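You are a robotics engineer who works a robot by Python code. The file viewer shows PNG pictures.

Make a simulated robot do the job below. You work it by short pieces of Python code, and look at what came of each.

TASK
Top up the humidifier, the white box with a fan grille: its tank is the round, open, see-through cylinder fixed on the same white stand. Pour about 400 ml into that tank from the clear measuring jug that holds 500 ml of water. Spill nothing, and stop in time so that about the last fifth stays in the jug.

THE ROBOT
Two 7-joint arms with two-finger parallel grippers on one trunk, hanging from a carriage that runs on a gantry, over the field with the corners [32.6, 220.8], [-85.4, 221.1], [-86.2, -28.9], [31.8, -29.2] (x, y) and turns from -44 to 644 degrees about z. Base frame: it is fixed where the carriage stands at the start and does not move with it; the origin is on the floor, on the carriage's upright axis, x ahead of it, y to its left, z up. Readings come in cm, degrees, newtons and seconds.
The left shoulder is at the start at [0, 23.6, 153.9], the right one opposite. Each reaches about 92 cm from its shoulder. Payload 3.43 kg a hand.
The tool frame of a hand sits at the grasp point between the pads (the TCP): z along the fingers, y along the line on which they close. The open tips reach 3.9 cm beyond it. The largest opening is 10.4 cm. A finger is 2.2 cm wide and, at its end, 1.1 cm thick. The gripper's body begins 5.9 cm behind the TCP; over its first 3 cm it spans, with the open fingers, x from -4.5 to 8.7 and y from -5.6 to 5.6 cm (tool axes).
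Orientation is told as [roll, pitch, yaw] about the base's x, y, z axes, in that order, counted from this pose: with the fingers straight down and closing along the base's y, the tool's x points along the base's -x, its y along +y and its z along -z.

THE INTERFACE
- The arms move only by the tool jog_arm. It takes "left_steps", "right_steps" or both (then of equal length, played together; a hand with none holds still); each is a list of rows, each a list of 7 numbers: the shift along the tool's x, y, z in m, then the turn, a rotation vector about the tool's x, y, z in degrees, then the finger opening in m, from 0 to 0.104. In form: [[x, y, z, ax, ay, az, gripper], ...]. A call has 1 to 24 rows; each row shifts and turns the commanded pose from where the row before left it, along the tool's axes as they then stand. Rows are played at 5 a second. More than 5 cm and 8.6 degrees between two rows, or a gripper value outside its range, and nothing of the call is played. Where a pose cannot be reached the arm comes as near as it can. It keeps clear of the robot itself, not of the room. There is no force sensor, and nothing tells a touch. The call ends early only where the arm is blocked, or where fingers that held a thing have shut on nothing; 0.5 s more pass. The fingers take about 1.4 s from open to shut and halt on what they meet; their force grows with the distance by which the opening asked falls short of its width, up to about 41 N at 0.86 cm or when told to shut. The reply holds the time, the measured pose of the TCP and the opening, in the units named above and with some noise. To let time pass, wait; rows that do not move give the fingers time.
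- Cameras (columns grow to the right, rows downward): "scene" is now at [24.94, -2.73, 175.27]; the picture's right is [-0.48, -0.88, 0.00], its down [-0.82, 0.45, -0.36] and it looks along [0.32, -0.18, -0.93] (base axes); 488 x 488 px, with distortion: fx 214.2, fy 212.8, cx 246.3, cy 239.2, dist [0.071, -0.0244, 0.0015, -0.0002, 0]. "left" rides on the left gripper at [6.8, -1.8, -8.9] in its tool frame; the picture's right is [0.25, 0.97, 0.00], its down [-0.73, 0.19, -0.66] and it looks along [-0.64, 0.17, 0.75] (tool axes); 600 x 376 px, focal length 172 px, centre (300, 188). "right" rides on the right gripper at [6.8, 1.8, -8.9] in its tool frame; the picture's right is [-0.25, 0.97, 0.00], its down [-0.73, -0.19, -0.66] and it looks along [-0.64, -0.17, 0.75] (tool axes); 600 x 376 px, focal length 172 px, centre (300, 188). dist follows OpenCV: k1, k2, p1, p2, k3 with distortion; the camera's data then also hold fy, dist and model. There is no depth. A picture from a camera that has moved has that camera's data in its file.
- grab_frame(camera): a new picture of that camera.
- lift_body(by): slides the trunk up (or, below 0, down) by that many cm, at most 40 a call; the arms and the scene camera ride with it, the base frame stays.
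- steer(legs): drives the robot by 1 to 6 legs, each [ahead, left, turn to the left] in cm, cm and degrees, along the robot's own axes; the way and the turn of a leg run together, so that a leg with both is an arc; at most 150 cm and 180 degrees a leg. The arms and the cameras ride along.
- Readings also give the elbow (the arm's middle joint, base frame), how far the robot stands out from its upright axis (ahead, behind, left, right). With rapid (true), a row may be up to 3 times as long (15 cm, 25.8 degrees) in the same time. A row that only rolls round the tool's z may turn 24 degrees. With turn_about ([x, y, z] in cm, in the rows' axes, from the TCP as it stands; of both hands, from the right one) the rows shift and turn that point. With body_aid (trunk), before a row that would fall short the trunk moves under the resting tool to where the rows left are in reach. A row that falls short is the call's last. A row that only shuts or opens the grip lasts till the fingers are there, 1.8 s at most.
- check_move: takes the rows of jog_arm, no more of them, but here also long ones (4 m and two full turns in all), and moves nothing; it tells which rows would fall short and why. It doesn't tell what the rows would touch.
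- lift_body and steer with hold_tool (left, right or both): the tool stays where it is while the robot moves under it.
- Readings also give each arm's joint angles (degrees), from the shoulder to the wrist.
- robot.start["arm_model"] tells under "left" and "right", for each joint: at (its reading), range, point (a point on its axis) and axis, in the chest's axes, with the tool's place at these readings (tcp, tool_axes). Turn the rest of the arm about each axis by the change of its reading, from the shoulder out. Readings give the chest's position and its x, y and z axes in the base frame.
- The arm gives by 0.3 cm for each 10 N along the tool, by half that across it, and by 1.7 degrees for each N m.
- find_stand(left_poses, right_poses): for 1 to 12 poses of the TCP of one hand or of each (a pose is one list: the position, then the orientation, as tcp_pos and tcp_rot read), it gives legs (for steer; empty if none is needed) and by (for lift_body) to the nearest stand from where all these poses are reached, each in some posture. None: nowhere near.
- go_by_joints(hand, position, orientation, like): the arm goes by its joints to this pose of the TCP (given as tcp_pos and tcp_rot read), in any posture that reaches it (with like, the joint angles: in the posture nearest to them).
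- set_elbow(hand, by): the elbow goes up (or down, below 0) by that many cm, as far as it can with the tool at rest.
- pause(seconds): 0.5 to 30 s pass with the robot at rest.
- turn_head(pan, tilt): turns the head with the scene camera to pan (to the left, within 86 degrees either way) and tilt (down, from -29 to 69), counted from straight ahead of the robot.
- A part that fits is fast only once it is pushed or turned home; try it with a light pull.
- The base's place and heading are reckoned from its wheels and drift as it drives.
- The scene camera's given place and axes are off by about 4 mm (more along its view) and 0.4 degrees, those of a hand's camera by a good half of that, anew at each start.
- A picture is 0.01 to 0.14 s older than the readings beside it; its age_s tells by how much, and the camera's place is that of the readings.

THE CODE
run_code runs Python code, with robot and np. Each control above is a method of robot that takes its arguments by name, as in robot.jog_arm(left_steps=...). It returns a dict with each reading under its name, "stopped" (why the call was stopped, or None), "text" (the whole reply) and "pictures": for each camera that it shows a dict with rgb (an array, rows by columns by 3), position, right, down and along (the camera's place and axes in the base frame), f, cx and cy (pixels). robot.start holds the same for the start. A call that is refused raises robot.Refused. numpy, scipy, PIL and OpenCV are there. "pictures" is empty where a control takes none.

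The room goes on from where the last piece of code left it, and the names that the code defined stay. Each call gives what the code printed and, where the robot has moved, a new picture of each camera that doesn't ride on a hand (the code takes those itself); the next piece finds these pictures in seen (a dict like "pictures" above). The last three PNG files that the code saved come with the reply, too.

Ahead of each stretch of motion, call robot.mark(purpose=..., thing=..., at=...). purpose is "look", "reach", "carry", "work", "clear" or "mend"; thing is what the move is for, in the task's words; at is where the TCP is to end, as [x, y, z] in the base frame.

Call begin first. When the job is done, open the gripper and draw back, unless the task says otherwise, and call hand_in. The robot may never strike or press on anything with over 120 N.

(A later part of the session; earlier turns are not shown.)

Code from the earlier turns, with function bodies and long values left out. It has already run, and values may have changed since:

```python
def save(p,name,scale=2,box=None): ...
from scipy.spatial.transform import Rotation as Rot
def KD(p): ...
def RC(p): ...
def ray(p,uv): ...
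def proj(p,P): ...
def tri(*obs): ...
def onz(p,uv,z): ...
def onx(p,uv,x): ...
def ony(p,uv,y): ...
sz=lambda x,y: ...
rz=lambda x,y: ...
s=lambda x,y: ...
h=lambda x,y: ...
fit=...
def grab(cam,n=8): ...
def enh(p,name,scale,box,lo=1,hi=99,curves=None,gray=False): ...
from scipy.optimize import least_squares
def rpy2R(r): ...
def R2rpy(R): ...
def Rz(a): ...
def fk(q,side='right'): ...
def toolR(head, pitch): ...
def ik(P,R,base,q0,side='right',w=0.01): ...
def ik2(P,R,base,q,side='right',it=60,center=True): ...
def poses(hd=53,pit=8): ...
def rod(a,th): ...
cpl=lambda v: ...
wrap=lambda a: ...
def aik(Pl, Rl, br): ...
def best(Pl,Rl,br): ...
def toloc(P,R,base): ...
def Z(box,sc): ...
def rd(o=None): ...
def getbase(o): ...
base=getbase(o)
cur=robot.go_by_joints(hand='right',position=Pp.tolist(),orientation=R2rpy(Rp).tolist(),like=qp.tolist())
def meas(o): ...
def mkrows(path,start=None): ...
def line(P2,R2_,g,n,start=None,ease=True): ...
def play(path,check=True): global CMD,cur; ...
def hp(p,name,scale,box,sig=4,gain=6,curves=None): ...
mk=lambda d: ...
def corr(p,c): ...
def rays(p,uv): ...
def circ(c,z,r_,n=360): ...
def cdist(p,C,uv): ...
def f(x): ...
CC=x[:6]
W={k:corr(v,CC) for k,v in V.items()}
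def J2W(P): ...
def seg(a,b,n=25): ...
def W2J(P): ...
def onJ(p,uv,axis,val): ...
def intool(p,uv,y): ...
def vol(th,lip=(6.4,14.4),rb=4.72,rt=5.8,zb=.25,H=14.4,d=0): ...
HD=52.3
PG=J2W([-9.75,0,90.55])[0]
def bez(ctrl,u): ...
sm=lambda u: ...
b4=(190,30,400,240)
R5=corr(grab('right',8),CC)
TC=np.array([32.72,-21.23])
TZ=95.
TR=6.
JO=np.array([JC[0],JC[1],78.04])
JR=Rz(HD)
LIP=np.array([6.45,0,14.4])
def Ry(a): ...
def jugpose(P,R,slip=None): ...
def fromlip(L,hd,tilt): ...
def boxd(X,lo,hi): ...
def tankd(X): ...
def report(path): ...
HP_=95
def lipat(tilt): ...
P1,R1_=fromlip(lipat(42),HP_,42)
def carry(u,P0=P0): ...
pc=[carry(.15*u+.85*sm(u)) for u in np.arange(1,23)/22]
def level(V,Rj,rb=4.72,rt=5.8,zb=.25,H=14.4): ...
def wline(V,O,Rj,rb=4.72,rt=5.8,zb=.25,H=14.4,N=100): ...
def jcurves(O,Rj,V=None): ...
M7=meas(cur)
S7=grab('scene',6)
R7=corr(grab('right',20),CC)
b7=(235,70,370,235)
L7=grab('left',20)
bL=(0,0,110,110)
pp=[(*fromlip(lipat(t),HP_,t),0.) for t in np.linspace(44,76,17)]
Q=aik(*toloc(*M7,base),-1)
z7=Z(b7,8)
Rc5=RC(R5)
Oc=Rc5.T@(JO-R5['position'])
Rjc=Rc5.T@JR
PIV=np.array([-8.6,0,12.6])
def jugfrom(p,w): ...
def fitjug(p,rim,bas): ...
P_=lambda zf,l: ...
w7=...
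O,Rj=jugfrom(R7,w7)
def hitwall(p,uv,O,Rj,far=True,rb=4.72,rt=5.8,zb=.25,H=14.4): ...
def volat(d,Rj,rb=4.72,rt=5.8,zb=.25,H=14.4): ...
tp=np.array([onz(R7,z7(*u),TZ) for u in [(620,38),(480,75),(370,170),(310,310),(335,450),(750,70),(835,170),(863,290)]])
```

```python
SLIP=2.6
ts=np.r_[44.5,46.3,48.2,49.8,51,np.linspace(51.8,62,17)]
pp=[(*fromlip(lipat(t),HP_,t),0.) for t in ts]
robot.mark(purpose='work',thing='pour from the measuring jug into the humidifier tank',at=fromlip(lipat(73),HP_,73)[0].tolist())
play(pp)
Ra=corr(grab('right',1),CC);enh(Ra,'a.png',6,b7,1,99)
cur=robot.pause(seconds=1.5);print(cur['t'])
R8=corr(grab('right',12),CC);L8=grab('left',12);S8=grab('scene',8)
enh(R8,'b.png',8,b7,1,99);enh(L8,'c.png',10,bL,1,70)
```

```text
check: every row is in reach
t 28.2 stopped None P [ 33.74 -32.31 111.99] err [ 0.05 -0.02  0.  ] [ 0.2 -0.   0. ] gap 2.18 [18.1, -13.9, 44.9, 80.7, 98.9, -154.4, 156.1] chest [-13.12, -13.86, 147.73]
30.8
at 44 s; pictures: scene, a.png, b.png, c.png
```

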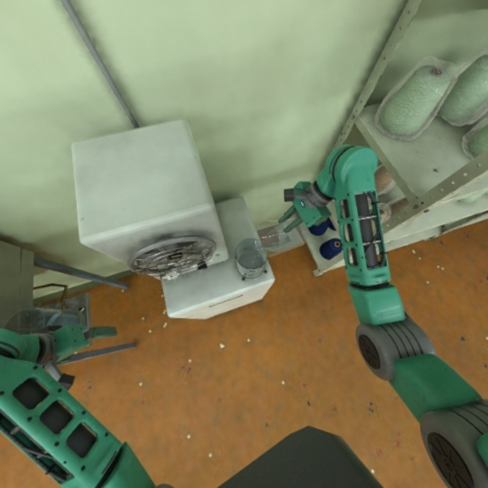

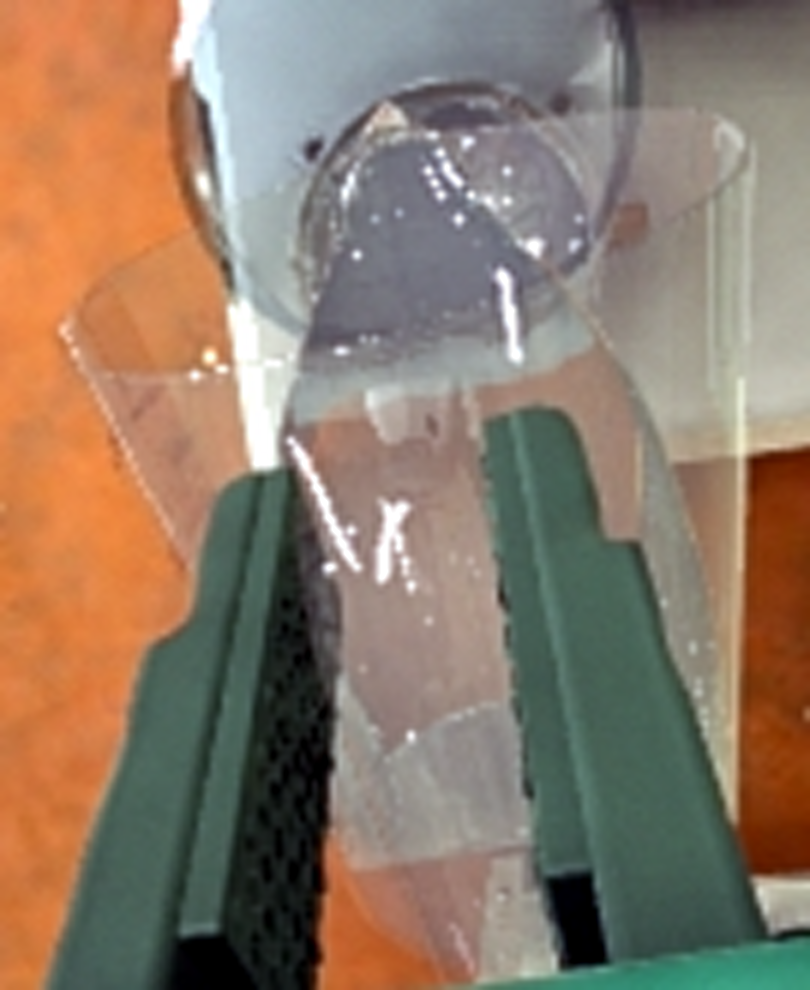

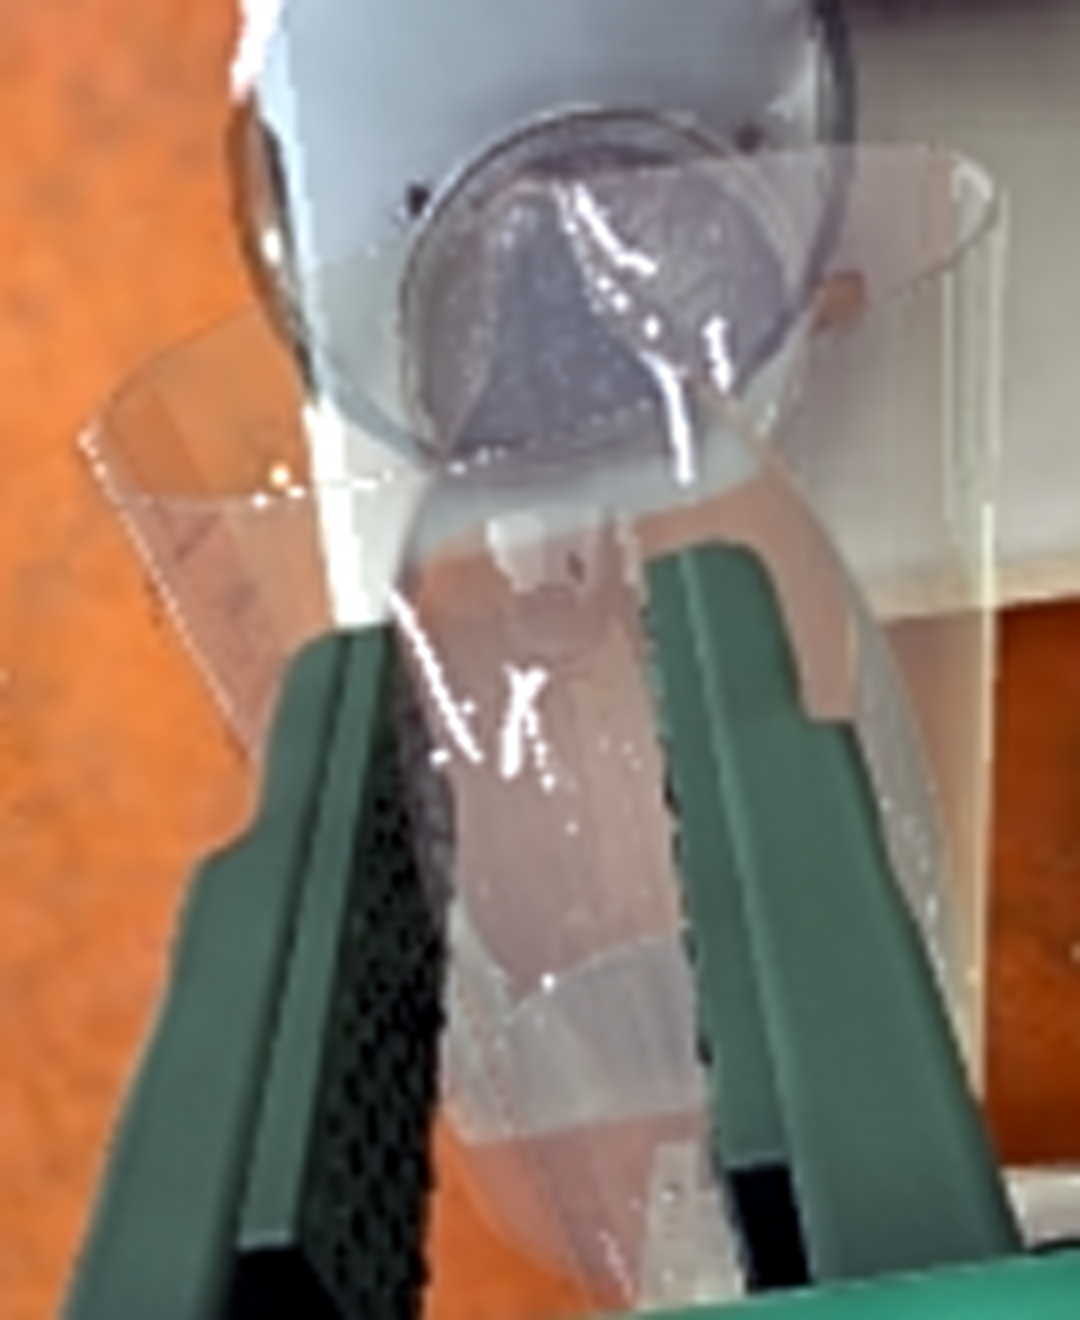

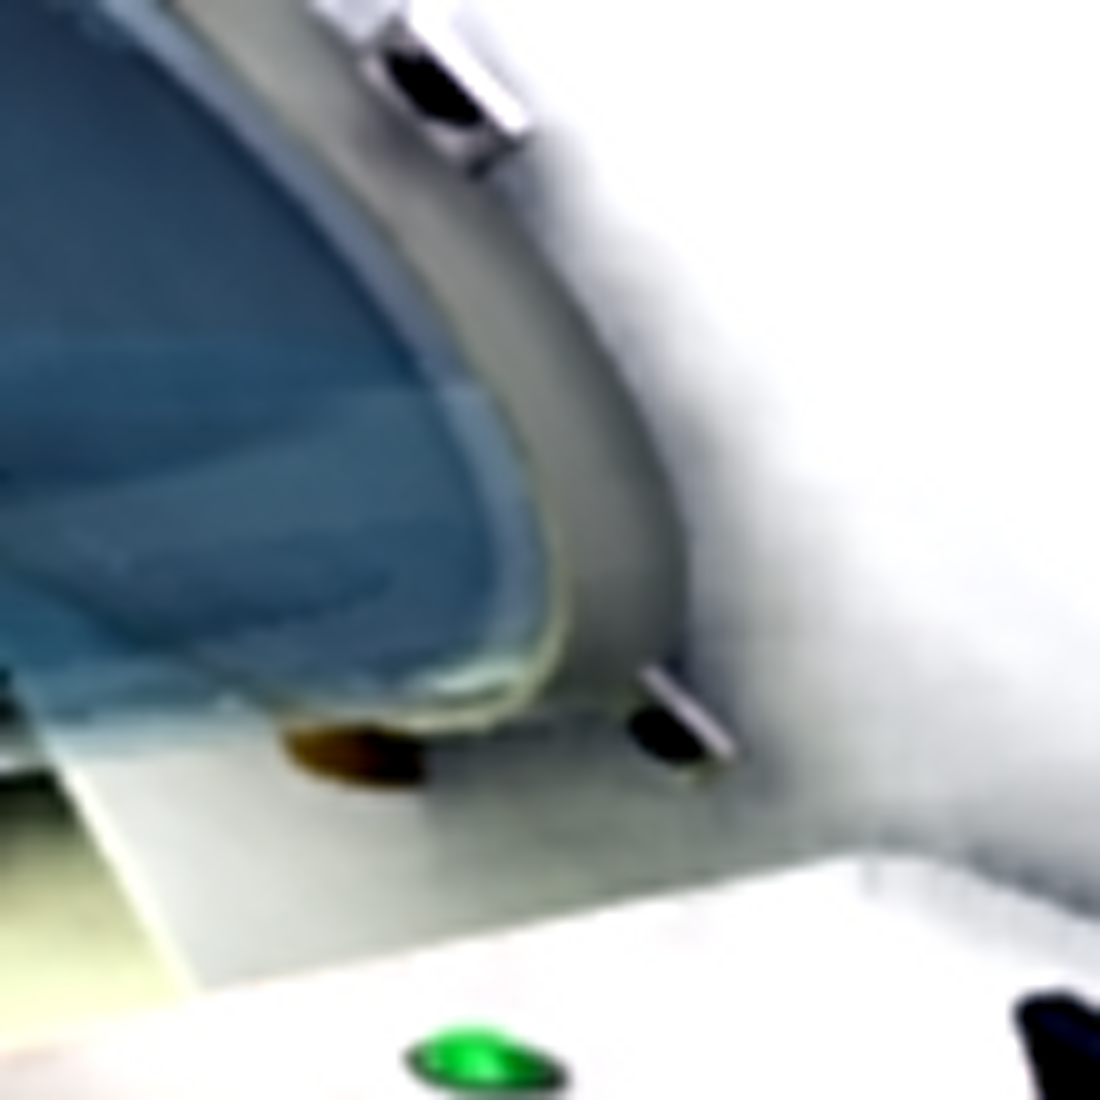

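```python
w8=fitjug(R8,P_(z7,[(82,438),(130,378),(200,332),(260,298),(380,245),(660,168),(730,158),(860,145),(940,150),(997,195),(950,265),(870,308),(262,500),(360,484),(150,502),(458,468),(650,405)]),P_(z7,[(465,1180),(520,1245),(600,1285)]))
O,Rj=jugfrom(R8,w8);print('tilt',np.degrees(np.arccos(Rj[2,2])),'lip',O+Rj@LIP,'roll',np.degrees(Rj[2,1]))
for uv in [(470,1141),(540,1134),(620,1122),(700,1112),(490,350),(440,460),(402,560),(700,395),(770,470),(850,590),(910,730),(950,870)]:
    X=hitwall(R8,z7(*uv),O,Rj,1);print(uv,X,round(Rj[2]@X+O[2],2),round(volat(Rj[2]@X,Rj)))
zL=Z(bL,10)
print('bolts in left cam',proj(L8,[[27.9,-16.16,78.3],[37.7,-16.25,78.3]])*10+5,'seen (435,85),(668,738)')
Ld=dict(L8);Ld['rgb']=np.clip(128+6*(L8['rgb']-L7['rgb']),0,255);save(Ld,'a.png',10,bL)
hp(L8,'b.png',14,(0,0,75,80),4,10)
hp(W[3],'c.png',10,(190,150,300,250),6,4,[(circ(TC,z,r_,120),c) for z,r_,c in ((78,6.3,(255,0,0)),(79.5,6.3,(255,255,0)))])
```

```text
slip [-0.08  2.97 -0.09 -0.   -0.06 -0.  ] res [ 0.83  0.1  -0.   -0.35 -0.63 -0.14  0.2   0.14  0.05 -0.01 -0.49  0.56 -0.12  0.24 -0.29 -0.27  0.53 -0.01 -0.21 -0.   -0.08 -0.09 -0.03 -0.03
 -0.33]
tilt 62.09787780567596 lip [ 32.85 -23.06  98.44] roll -0.01526373378575156
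(470, 1141) [-1.    4.56  0.25] 98.4 252
(540, 1134) [-1.13  3.18  0.25] 98.51 265
(620, 1122) [-1.17  1.63  0.25] 98.55 269
(700, 1112) [-1.25  0.12  0.25] 98.62 278
(490, 350) [ 5.55  1.04 12.39] 98.29 239
(440, 460) [ 5.02  2.33 10.97] 98.09 217
(402, 560) [4.26 3.39 9.67] 98.16 224
(700, 395) [ 5.04 -2.29 10.92] 98.06 213
(770, 470) [ 4.38 -3.22  9.61] 98.03 210
(850, 590) [ 3.24 -4.18  7.64] 98.12 219
(910, 730) [ 1.9  -4.75  5.45] 98.27 236
(950, 870) [ 0.32 -4.96  3.49] 98.75 294
bolts in left cam [[347.6   43.81]
 [596.16 710.03]] seen (435,85),(668,738)
at 44 s; pictures: a.png, b.png, c.png
```

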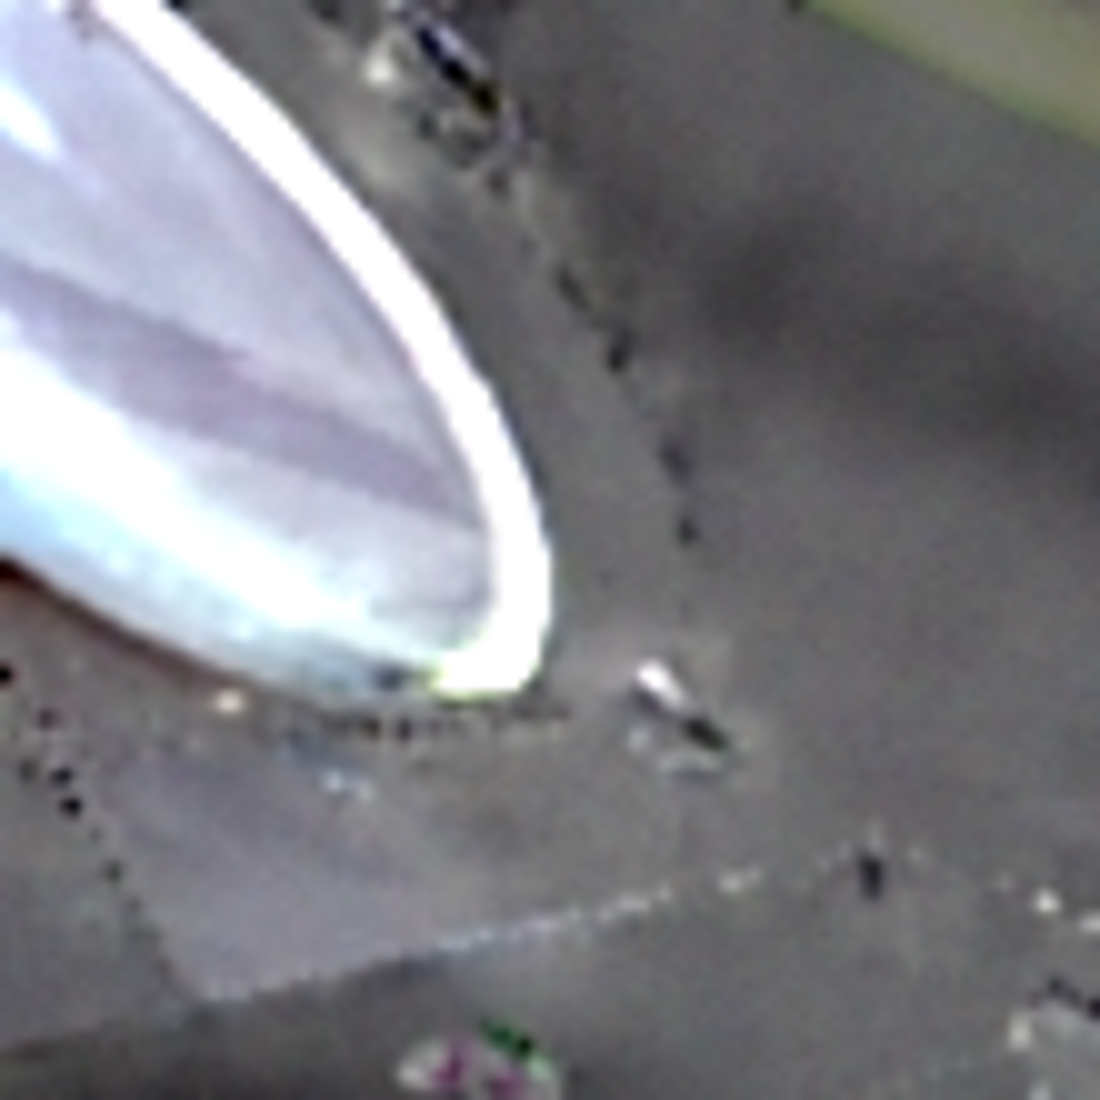

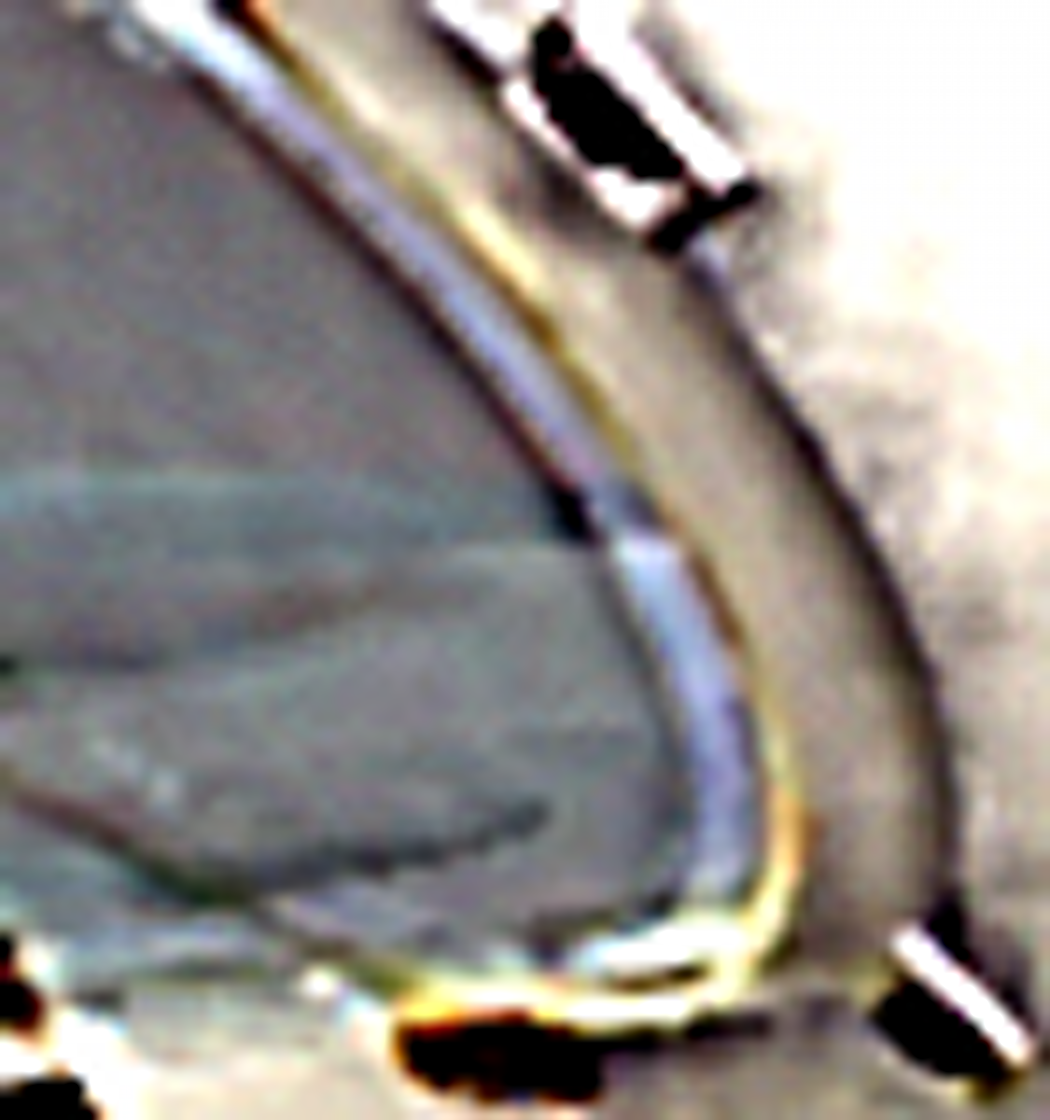

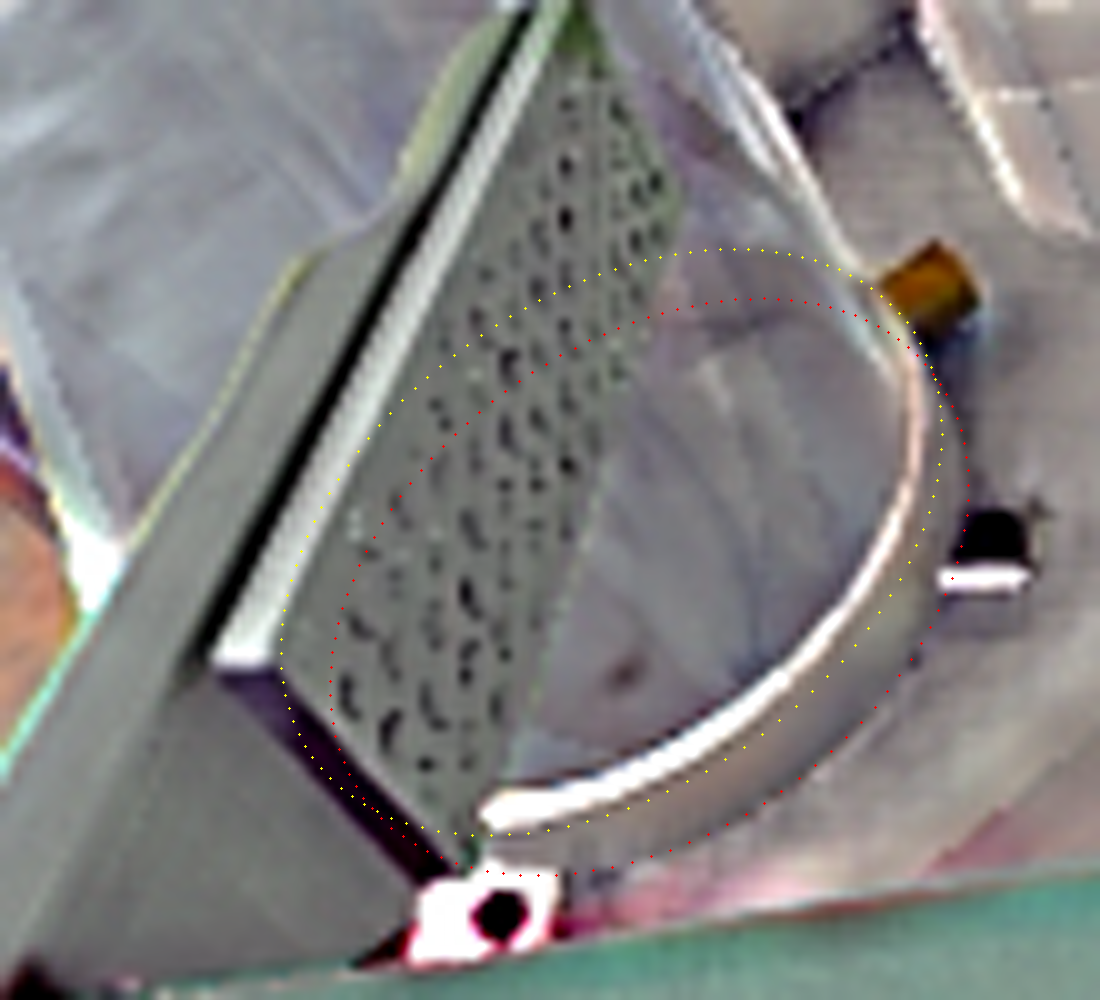

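```python
zq=Z((0,0),14)
ringb=P_(zq,[(745,340),(810,450),(875,570),(925,680),(948,790),(948,880)])
ringt=P_(zL,[(165,3),(260,95),(350,190),(430,292),(490,400),(535,500),(552,580),(545,650),(515,692)])
wat8=P_(zq,[(190,85),(300,190),(400,300),(490,405),(570,520),(630,630),(672,740),(678,820),(20,795),(130,860),(260,918),(370,975)])
def gL(v,wats):
    q=corr(L8,v[:6]);r_=[v[:3]/.4*.5,v[3:6]/.35*.5,cdist(q,circ(TC,78.0,6.3),ringb),cdist(q,circ(TC,v[6],6.0),ringt)]
    for i,w_ in enumerate(wats):r_.append(cdist(q,circ(TC,v[8+i],v[7]),w_))
    return np.concatenate(r_)
oL=least_squares(gL,np.r_[np.zeros(6),80,5.6,80.5],args=([wat8],));print(oL.x,oL.fun)
for uv in [(500,795),(620,775),(760,680),(850,585),(895,480)]:
    o_,d_=ray(W[3],Z((190,150),10)(*uv));o2=o_[:2]-TC;t=np.roots([d_[:2]@d_[:2],2*o2@d_[:2],o2@o2-36]).real.min();print('ring top',o_+d_*t)
print('tank floor spot',tri((W[3],Z((190,150),10)(627,672)),(W[0],rz(318,350))))
for t in (62.1,69,70,70.5,71,71.5,72):print(t,round(vol(t,lip=(6.45,14.4))))
```

```text
[-0.06 -0.15 -0.36  0.12 -0.37 -0.02 79.83  5.59 80.54] [-0.08 -0.19 -0.45  0.17 -0.53 -0.03 -0.65  0.02  0.25  0.02  0.22  0.02 -0.46 -0.19 -0.32 -0.31  0.36  0.31  0.32  0.1   0.    0.51  0.46  0.49
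  0.13 -0.06 -0.21 -0.51 -0.27  0.38  0.26  0.42 -0.99]
ring top [ 28.98 -25.92  80.22]
ring top [ 30.59 -26.84  79.96]
ring top [ 33.11 -27.22  80.2 ]
ring top [ 35.1  -26.74  80.16]
ring top [ 36.72 -25.7   80.37]
tank floor spot (array([ 30.4 , -24.48,  78.44]), [1.1, 1.1])
62.1 256
69 132
70 117
70.5 109
71 102
71.5 95
72 88
at 44 s; pictures: none, as the robot has not moved
```

```python
ts=np.linspace(62.6,71.1,15)
pp=[(*fromlip(lipat(t),HP_,t),0.) for t in ts]
play(pp)
cur=robot.pause(seconds=2.0);print(cur['t'])
R9=corr(grab('right',2),CC);L9=grab('left',2)
enh(R9,'a.png',8,b7,1,99);hp(L9,'b.png',14,(0,0,75,80),4,8)
Ld=dict(L8);Ld['rgb']=np.clip(128+4*(L9['rgb']-L7['rgb']),0,255);save(Ld,'c.png',14,(0,0,75,80))
```

```text
check: every row is in reach
t 47.8 stopped None P [ 33.65 -30.23 112.53] err [ 0.16 -0.17 -0.  ] [-0.04 -0.2   0.09] gap 2.18 [11.2, -15.9, 47.2, 82.7, 87.2, -152.3, 157.4] chest [-12.95, -13.77, 148.02]
50.1
at 52 s; pictures: scene, a.png, b.png, c.png
```

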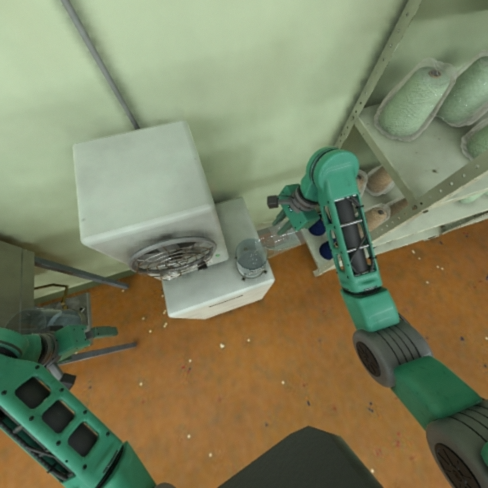

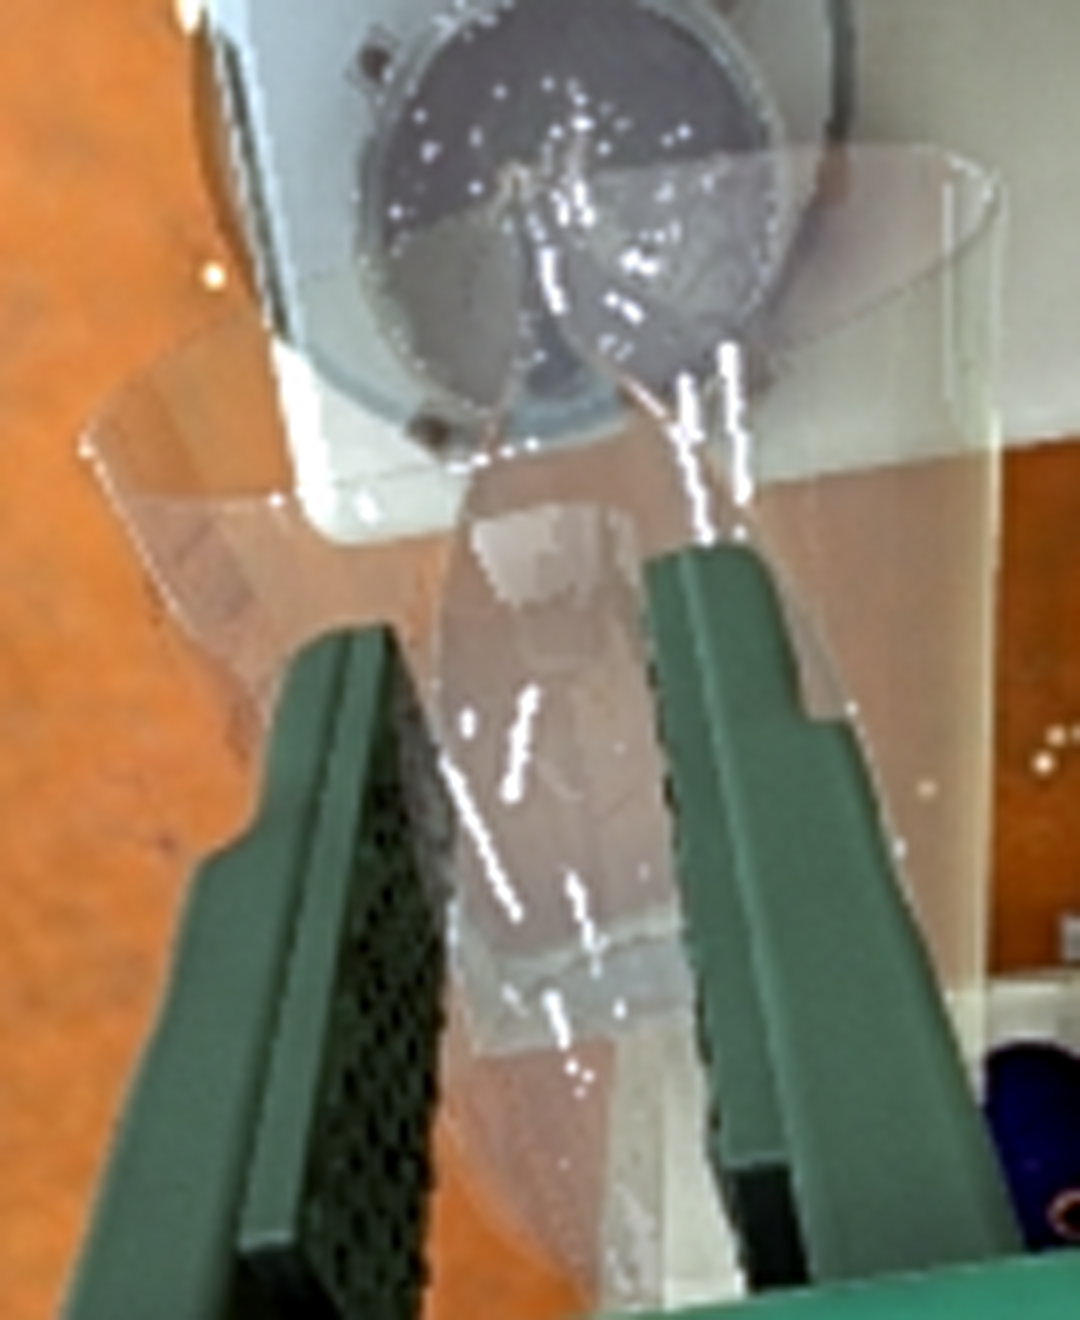

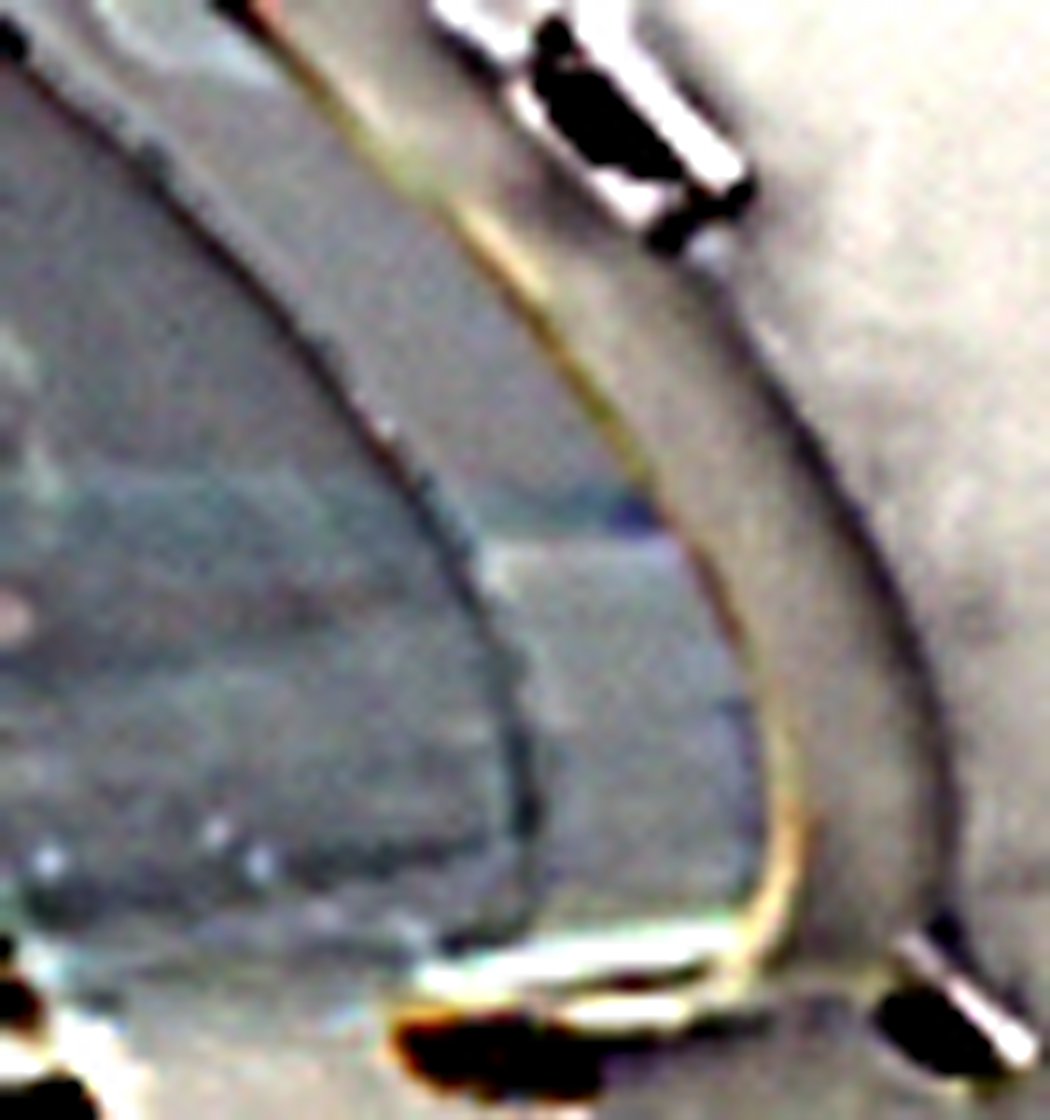

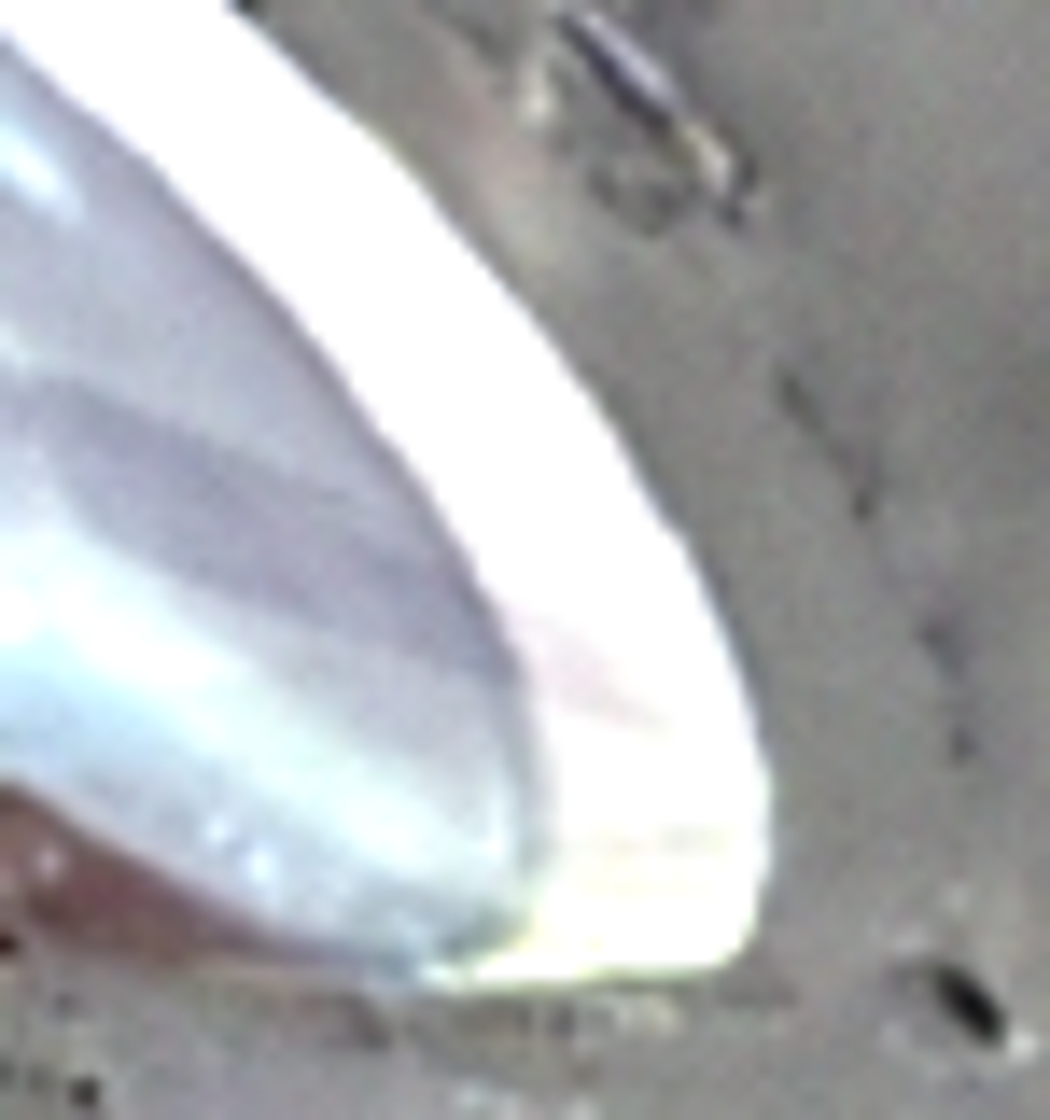

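```python
w9=fitjug(R9,P_(z7,[(82,438),(130,378),(200,332),(420,228),(660,168),(730,158),(860,145),(940,150),(998,195),(950,265),(870,308),(275,500),(150,503),(460,468),(530,445)]),P_(z7,[(465,1180),(520,1245),(590,1280)]))
O,Rj=jugfrom(R9,w9);print('tilt',np.degrees(np.arccos(Rj[2,2])),'lip',O+Rj@LIP)
for uv in [(490,1052),(540,1045),(620,1031),(685,1018),(500,410),(462,510),(440,620),(650,410),(760,540),(830,670)]:
    X=hitwall(R9,z7(*uv),O,Rj,1);print(uv,X,round(Rj[2]@X+O[2],2),round(volat(Rj[2]@X,Rj)))
wat9=P_(zq,[(20,65),(100,135),(200,228),(300,345),(400,480),(470,595),(510,720),(526,830),(500,925),(30,795),(130,862),(250,932)])
oL=least_squares(gL,np.r_[oL.x[:9],82],args=([wat8,wat9],));print(oL.x,oL.fun[-12:])
R10=corr(grab('right',4),CC);L10=grab('left',4)
enh(R10,'a.png',8,b7,1,99);hp(corr(L10,oL.x[:6]),'b.png',14,(0,0,75,80),4,8,[(circ(TC,oL.x[9],oL.x[7],200),(255,0,0))])
```

```text
slip [-0.12  2.92 -0.1  -0.01 -0.07 -0.01] res [ 0.72  0.   -0.08 -0.97 -0.16  0.19  0.13  0.05 -0.05 -0.36  0.71 -0.09 -0.27 -0.14  0.45 -0.03 -0.22 -0.05 -0.12 -0.1  -0.08 -0.06 -0.19]
tilt 71.35186986501999 lip [ 32.79 -23.23  97.8 ]
(490, 1052) [1.42 4.28 0.25] 98.04 117
(540, 1045) [1.36 3.22 0.25] 98.09 123
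(620, 1031) [1.35 1.56 0.25] 98.11 124
(685, 1018) [1.39 0.23 0.25] 98.08 121
(500, 410) [ 5.45  1.14 11.41] 97.79 96
(462, 510) [ 5.    2.21 10.02] 97.77 95
(440, 620) [4.35 3.09 8.36] 97.85 101
(650, 410) [ 5.34 -1.41 10.8 ] 97.7 89
(760, 540) [ 4.51 -2.86  8.36] 97.72 90
(830, 670) [ 3.61 -3.68  5.99] 97.81 98
[ 0.07 -0.1  -0.27  0.4  -0.4  -0.14 79.83  5.29 80.33 81.63] [ 0.57  0.48  0.2   0.43  0.51  0.43  1.18  1.02 -0.21  4.11  2.88  0.96]
at 59 s; pictures: a.png, b.png
```

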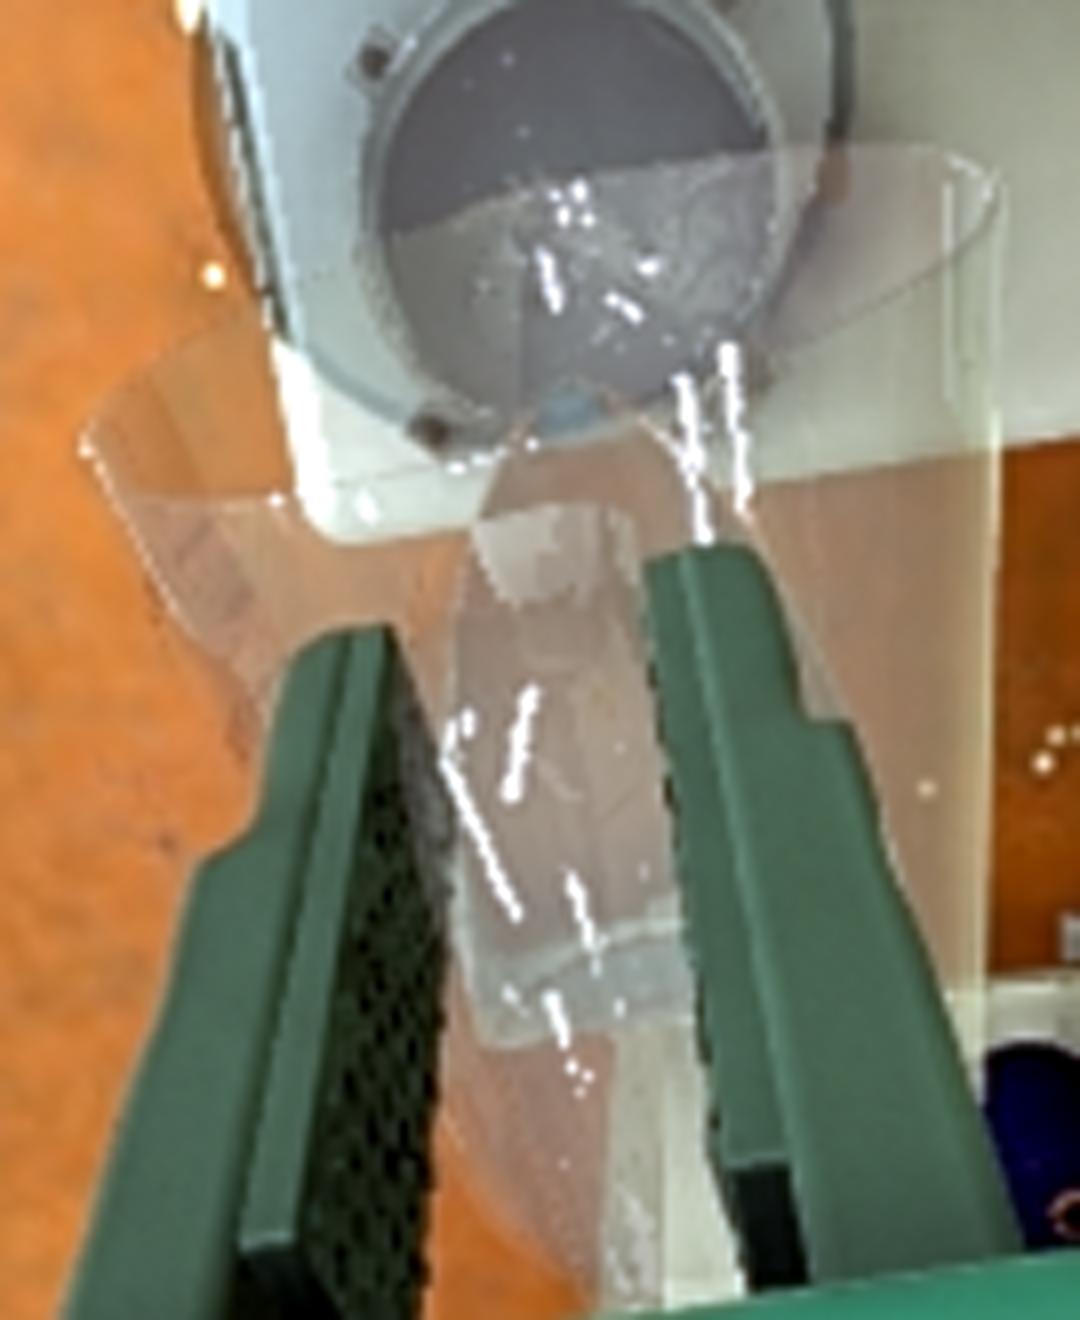

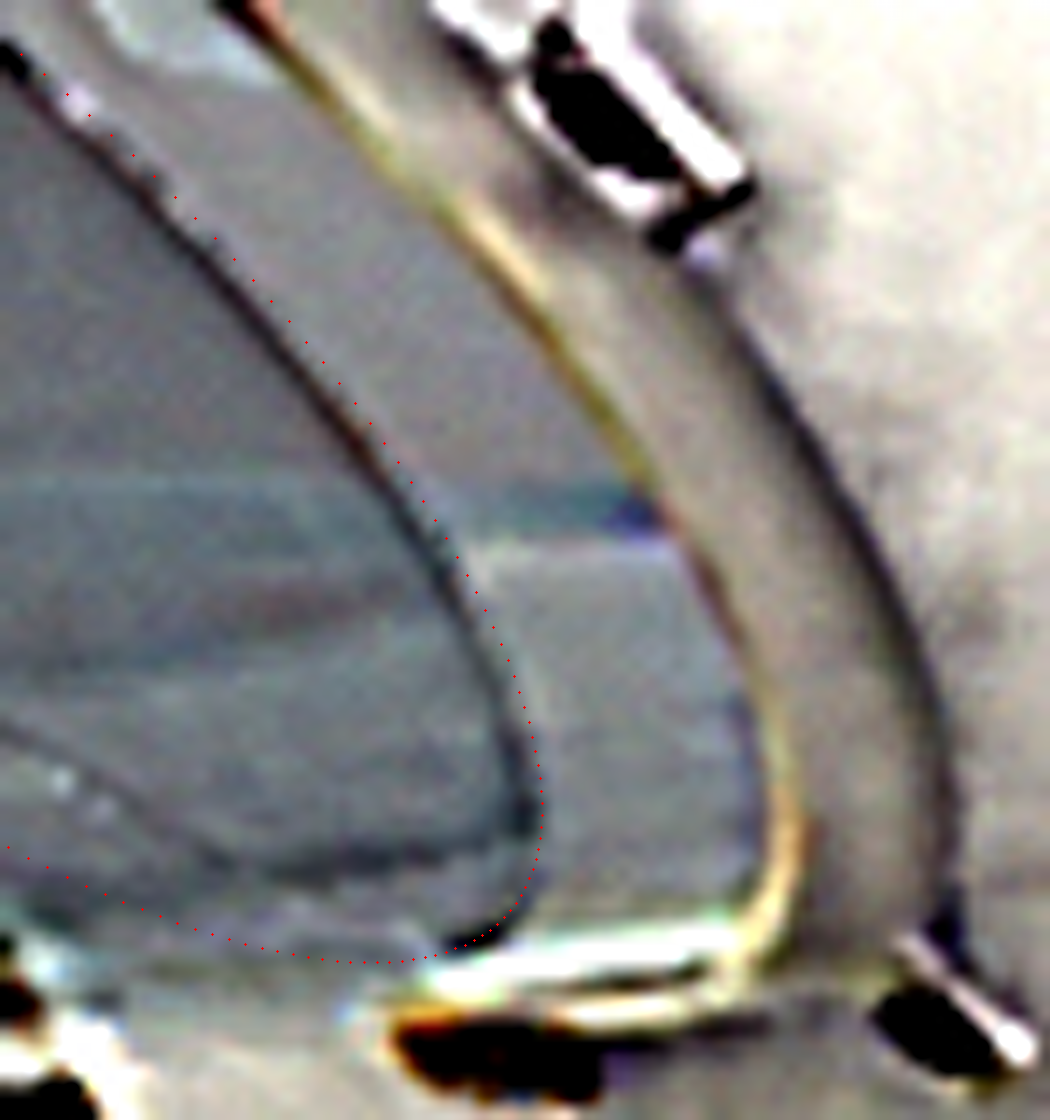

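```python
wat10=P_(zq,[(20,72),(100,150),(200,255),(300,378),(400,515),(460,620),(505,740),(520,830),(495,925)])
bot=wat8[8:]
def gL2(v):
    q=corr(L8,v[:6]);r_=[v[:3]/.4*.5,v[3:6]/.35*.5,cdist(q,circ(TC,78.0,6.3),ringb),cdist(q,circ(TC,v[6],6.0),ringt),[(v[7]-5.65)/.1*.5]]
    for i,w_ in enumerate([bot,wat8[:8],wat9[:9],wat10]):r_.append(cdist(q,circ(TC,v[8+i],v[7]),w_))
    return np.concatenate(r_)
oL=least_squares(gL2,np.r_[np.zeros(6),80,5.6,78.3,80.5,82,82]);print(oL.x,oL.fun)
print('tank water from above',fit(np.array([onz(R10,z7(*u),82) for u in [(383,215),(400,120),(450,45),(700,25),(755,100),(778,190),(755,300),(400,320)]])))
print('tank rim inner',fit(np.array([onz(R7,z7(*u),95) for u in [(620,55),(490,88),(325,310),(350,440),(740,85),(822,180),(845,290),(825,385)]])))
O,Rj=jugfrom(R10,w9)
for uv in [(500,1046),(620,1025),(685,1010),(570,378),(500,460),(462,590),(660,435),(750,535)]:
    X=hitwall(R10,z7(*uv),O,Rj,1);print(uv,X,round(Rj[2]@X+O[2],2),round(volat(Rj[2]@X,Rj)))
# way back: right the jug about the lip, then round the tank to just above its old place
PB=PG+[0,-.3,1.5];RB=toolR(HD,-2.7)
PA,RA=fromlip(lipat(42),HP_,42)
def back(u):
    return (bez([PB,PB+[1,-3,11],PA+[8,-6,2],PA],u),toolR(HD+(HP_-HD)*sm((u-.15)/.85*.9)/sm(.9),-2.7+(42-SLIP+2.7)*sm((u-.3)/.7*.7)/sm(.7)),0.)
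pb1=[(*fromlip(lipat(t),HP_,t),0.) for t in (69.8,67,63,58,52.5,47,42)]
pb2=[back(u) for u in (.95,.89,.82,.745,.665,.585,.505,.425,.35,.28,.215,.155,.105,.062,.03,.01,0)]
report(pb1+pb2);print(robot.check_move(right_steps=mkrows(pb1+pb2))['text'])
```

```text
[-0.2  -0.06 -0.3   0.34 -0.24 -0.01 79.83  5.61 80.48 80.56 82.06 82.21] [-0.25 -0.07 -0.38  0.49 -0.35 -0.02 -0.55  0.09  0.28  0.01  0.16 -0.09 -0.27 -0.03 -0.2  -0.24  0.38  0.26  0.19 -0.1  -0.21 -0.22  0.25  0.14
  0.3  -1.11  0.64  0.56  0.55  0.14 -0.09 -0.3  -0.67 -0.48  0.21 -0.02 -0.46 -0.37 -0.39 -0.5   0.35  0.6   0.59 -0.22 -0.08 -0.03  0.19  0.01
 -0.05  0.06 -0.01  0.09]
tank water from above (array([ 32.96, -21.6 ]), np.float64(5.345892012272936))
tank rim inner (array([ 32.84, -21.14]), np.float64(5.645082480484486))
(500, 1046) [1.55 4.07 0.25] 97.93 107
(620, 1025) [1.53 1.55 0.25] 97.95 109
(685, 1010) [1.62 0.21 0.25] 97.86 101
(570, 378) [ 5.58 -0.17 11.6 ] 97.74 91
(500, 460) [ 5.34  1.36 10.61] 97.65 84
(462, 590) [4.7  2.59 8.68] 97.64 83
(660, 435) [ 5.28 -1.49 10.35] 97.63 82
(750, 535) [ 4.61 -2.71  8.45] 97.66 85
[ 33.52 -30.39 112.48] lip [ 32.88 -23.02  97.88] tilt 69.8 tank 2.1 23.3 box 10.1 mg 22 [  12  -28   71   66   79 -142  146]
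[ 33.58 -31.09 112.33] lip [ 32.88 -23.02  98.12] tilt 67.0 tank 2.1 23.2 box 10.2 mg 23 [  14  -28   71   64   82 -141  144]
[ 33.67 -32.06 112.07] lip [ 32.88 -23.02  98.45] tilt 63.0 tank 2.0 23.1 box 10.3 mg 22 [  17  -28   73   61   86 -141  142]
[ 33.77 -33.21 111.7 ] lip [ 32.88 -23.02  98.92] tilt 58.0 tank 1.9 23.1 box 10.3 mg 21 [  21  -26   71   59   92 -143  141]
[ 33.87 -34.38 111.27] lip [ 32.88 -23.02  99.53] tilt 52.5 tank 1.9 23.0 box 10.4 mg 21 [  24  -26   74   51   95 -142  137]
[ 33.96 -35.45 111.09] lip [ 32.88 -23.02 100.5 ] tilt 47.0 tank 2.1 23.1 box 10.5 mg 20 [  27  -24   75   46  101 -143  135]
[ 34.04 -36.32 110.96] lip [ 32.88 -23.02 101.5 ] tilt 42.0 tank 2.2 23.2 box 10.5 mg 19 [  30  -22   76   40  106 -145  134]
[ 35.19 -37.09 111.17] lip [ 34.35 -23.21 102.55] tilt 38.5 tank 2.7 23.7 box 10.5 mg 20 [  31  -18   74   36  109 -144  134]
[ 36.42 -37.71 111.2 ] lip [ 36.18 -23.16 103.71] tilt 33.9 tank 3.0 23.6 box 10.1 mg 22 [  33  -14   71   34  112 -142  133]
[ 37.69 -38.03 110.95] lip [ 38.42 -22.84 104.9 ] tilt 28.4 tank 2.9 22.9 box 9.6 mg 25 [  34  -10   62   37  116 -139  133]
[ 38.84 -37.96 110.35] lip [ 40.86 -22.34 105.93] tilt 22.3 tank 2.6 21.5 box 9.1 mg 31 [  35   -8   56   39  118 -133  130]
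[ 39.85 -37.49 109.37] lip [ 43.41 -21.75 106.68] tilt 16.1 tank 2.2 19.3 box 8.6 mg 38 [  35   -6   45   46  120 -126  127]
[ 40.65 -36.69 108.07] lip [ 45.78 -21.19 106.98] tilt 10.5 tank 2.1 16.7 box 8.0 mg 43 [  35   -6   39   48  121 -117  120]
[ 41.26 -35.63 106.49] lip [ 47.85 -20.65 106.75] tilt 5.7 tank 2.5 13.9 box 7.4 mg 42 [  34   -8   39   46  122 -108  112]
[ 41.7  -34.39 104.65] lip [ 49.53 -20.08 105.93] tilt 2.2 tank 3.2 10.9 box 6.5 mg 41 [  32   -2   18   61  123 -101  108]
[ 41.96 -33.14 102.74] lip [ 50.73 -19.44 104.55] tilt 0.3 tank 3.6 8.3 box 5.7 mg 40 [ 30  -2  15  60 124 -94 100]
[ 42.1  -31.95 100.8 ] lip [ 51.52 -18.71 102.72] tilt 0.1 tank 3.8 6.3 box 4.8 mg 39 [ 28  -2  13  59 125 -89  94]
[ 42.14 -30.87  98.89] lip [ 51.94 -17.91 100.81] tilt 0.1 tank 3.9 4.9 box 3.9 mg 38 [ 26  -2  14  55 126 -85  89]
[ 42.11 -29.94  97.05] lip [ 52.05 -17.08  98.97] tilt 0.1 tank 3.7 3.9 box 3.0 mg 36 [ 25   0  12  51 128 -84  85]
[ 42.04 -29.23  95.47] lip [ 51.98 -16.38  97.39] tilt 0.1 tank 3.5 3.2 box 2.3 mg 35 [ 24   2  12  46 129 -84  81]
[ 41.96 -28.69  94.08] lip [ 51.89 -15.83  96.01] tilt 0.1 tank 3.3 2.6 box 1.7 mg 33 [ 23   4  12  41 131 -84  78]
[ 41.88 -28.33  93.04] lip [ 51.81 -15.48  94.97] tilt 0.1 tank 3.2 2.3 box 1.4 mg 32 [ 22   6  11  37 132 -85  75]
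[ 41.82 -28.13  92.38] lip [ 51.76 -15.28  94.31] tilt 0.1 tank 3.1 2.1 box 1.2 mg 31 [ 22   8   9  35 133 -85  74]
[ 41.79 -28.04  92.05] lip [ 51.73 -15.19  93.98] tilt 0.1 tank 3.1 2.0 box 1.1 mg 31 [ 22  10   6  37 133 -85  73]
every row is in reach
at 63 s; pictures: scene
```

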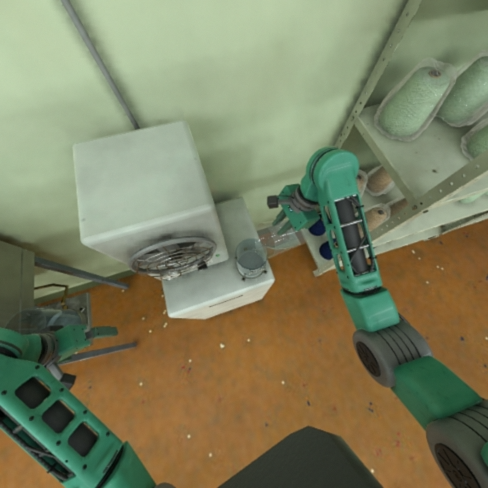

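```python
robot.mark(purpose='carry',thing='clear measuring jug',at=(PG+[0,-.3,0]).tolist())
play(pb1+pb2,check=False)
R11=corr(grab('right',3),CC)
O,Rj=jugfrom(R11,w9);print(O,Rj[:,2])
hp(R11,'a.png',8,b7,8,5,jcurves(O,Rj,100))
```

```text
t 68.8 stopped None P [ 41.81 -28.2   92.1 ] err [ 0.02 -0.16  0.05] [ 0.2  -0.5  -0.01] gap 2.18 [22.1, 11.8, 7.7, 30.1, 133.9, -86.0, 71.1] chest [-13.02, -13.89, 148.31]
[ 47.65 -20.57  79.52] [0.   0.01 1.  ]
at 69 s; pictures: scene, a.png
```

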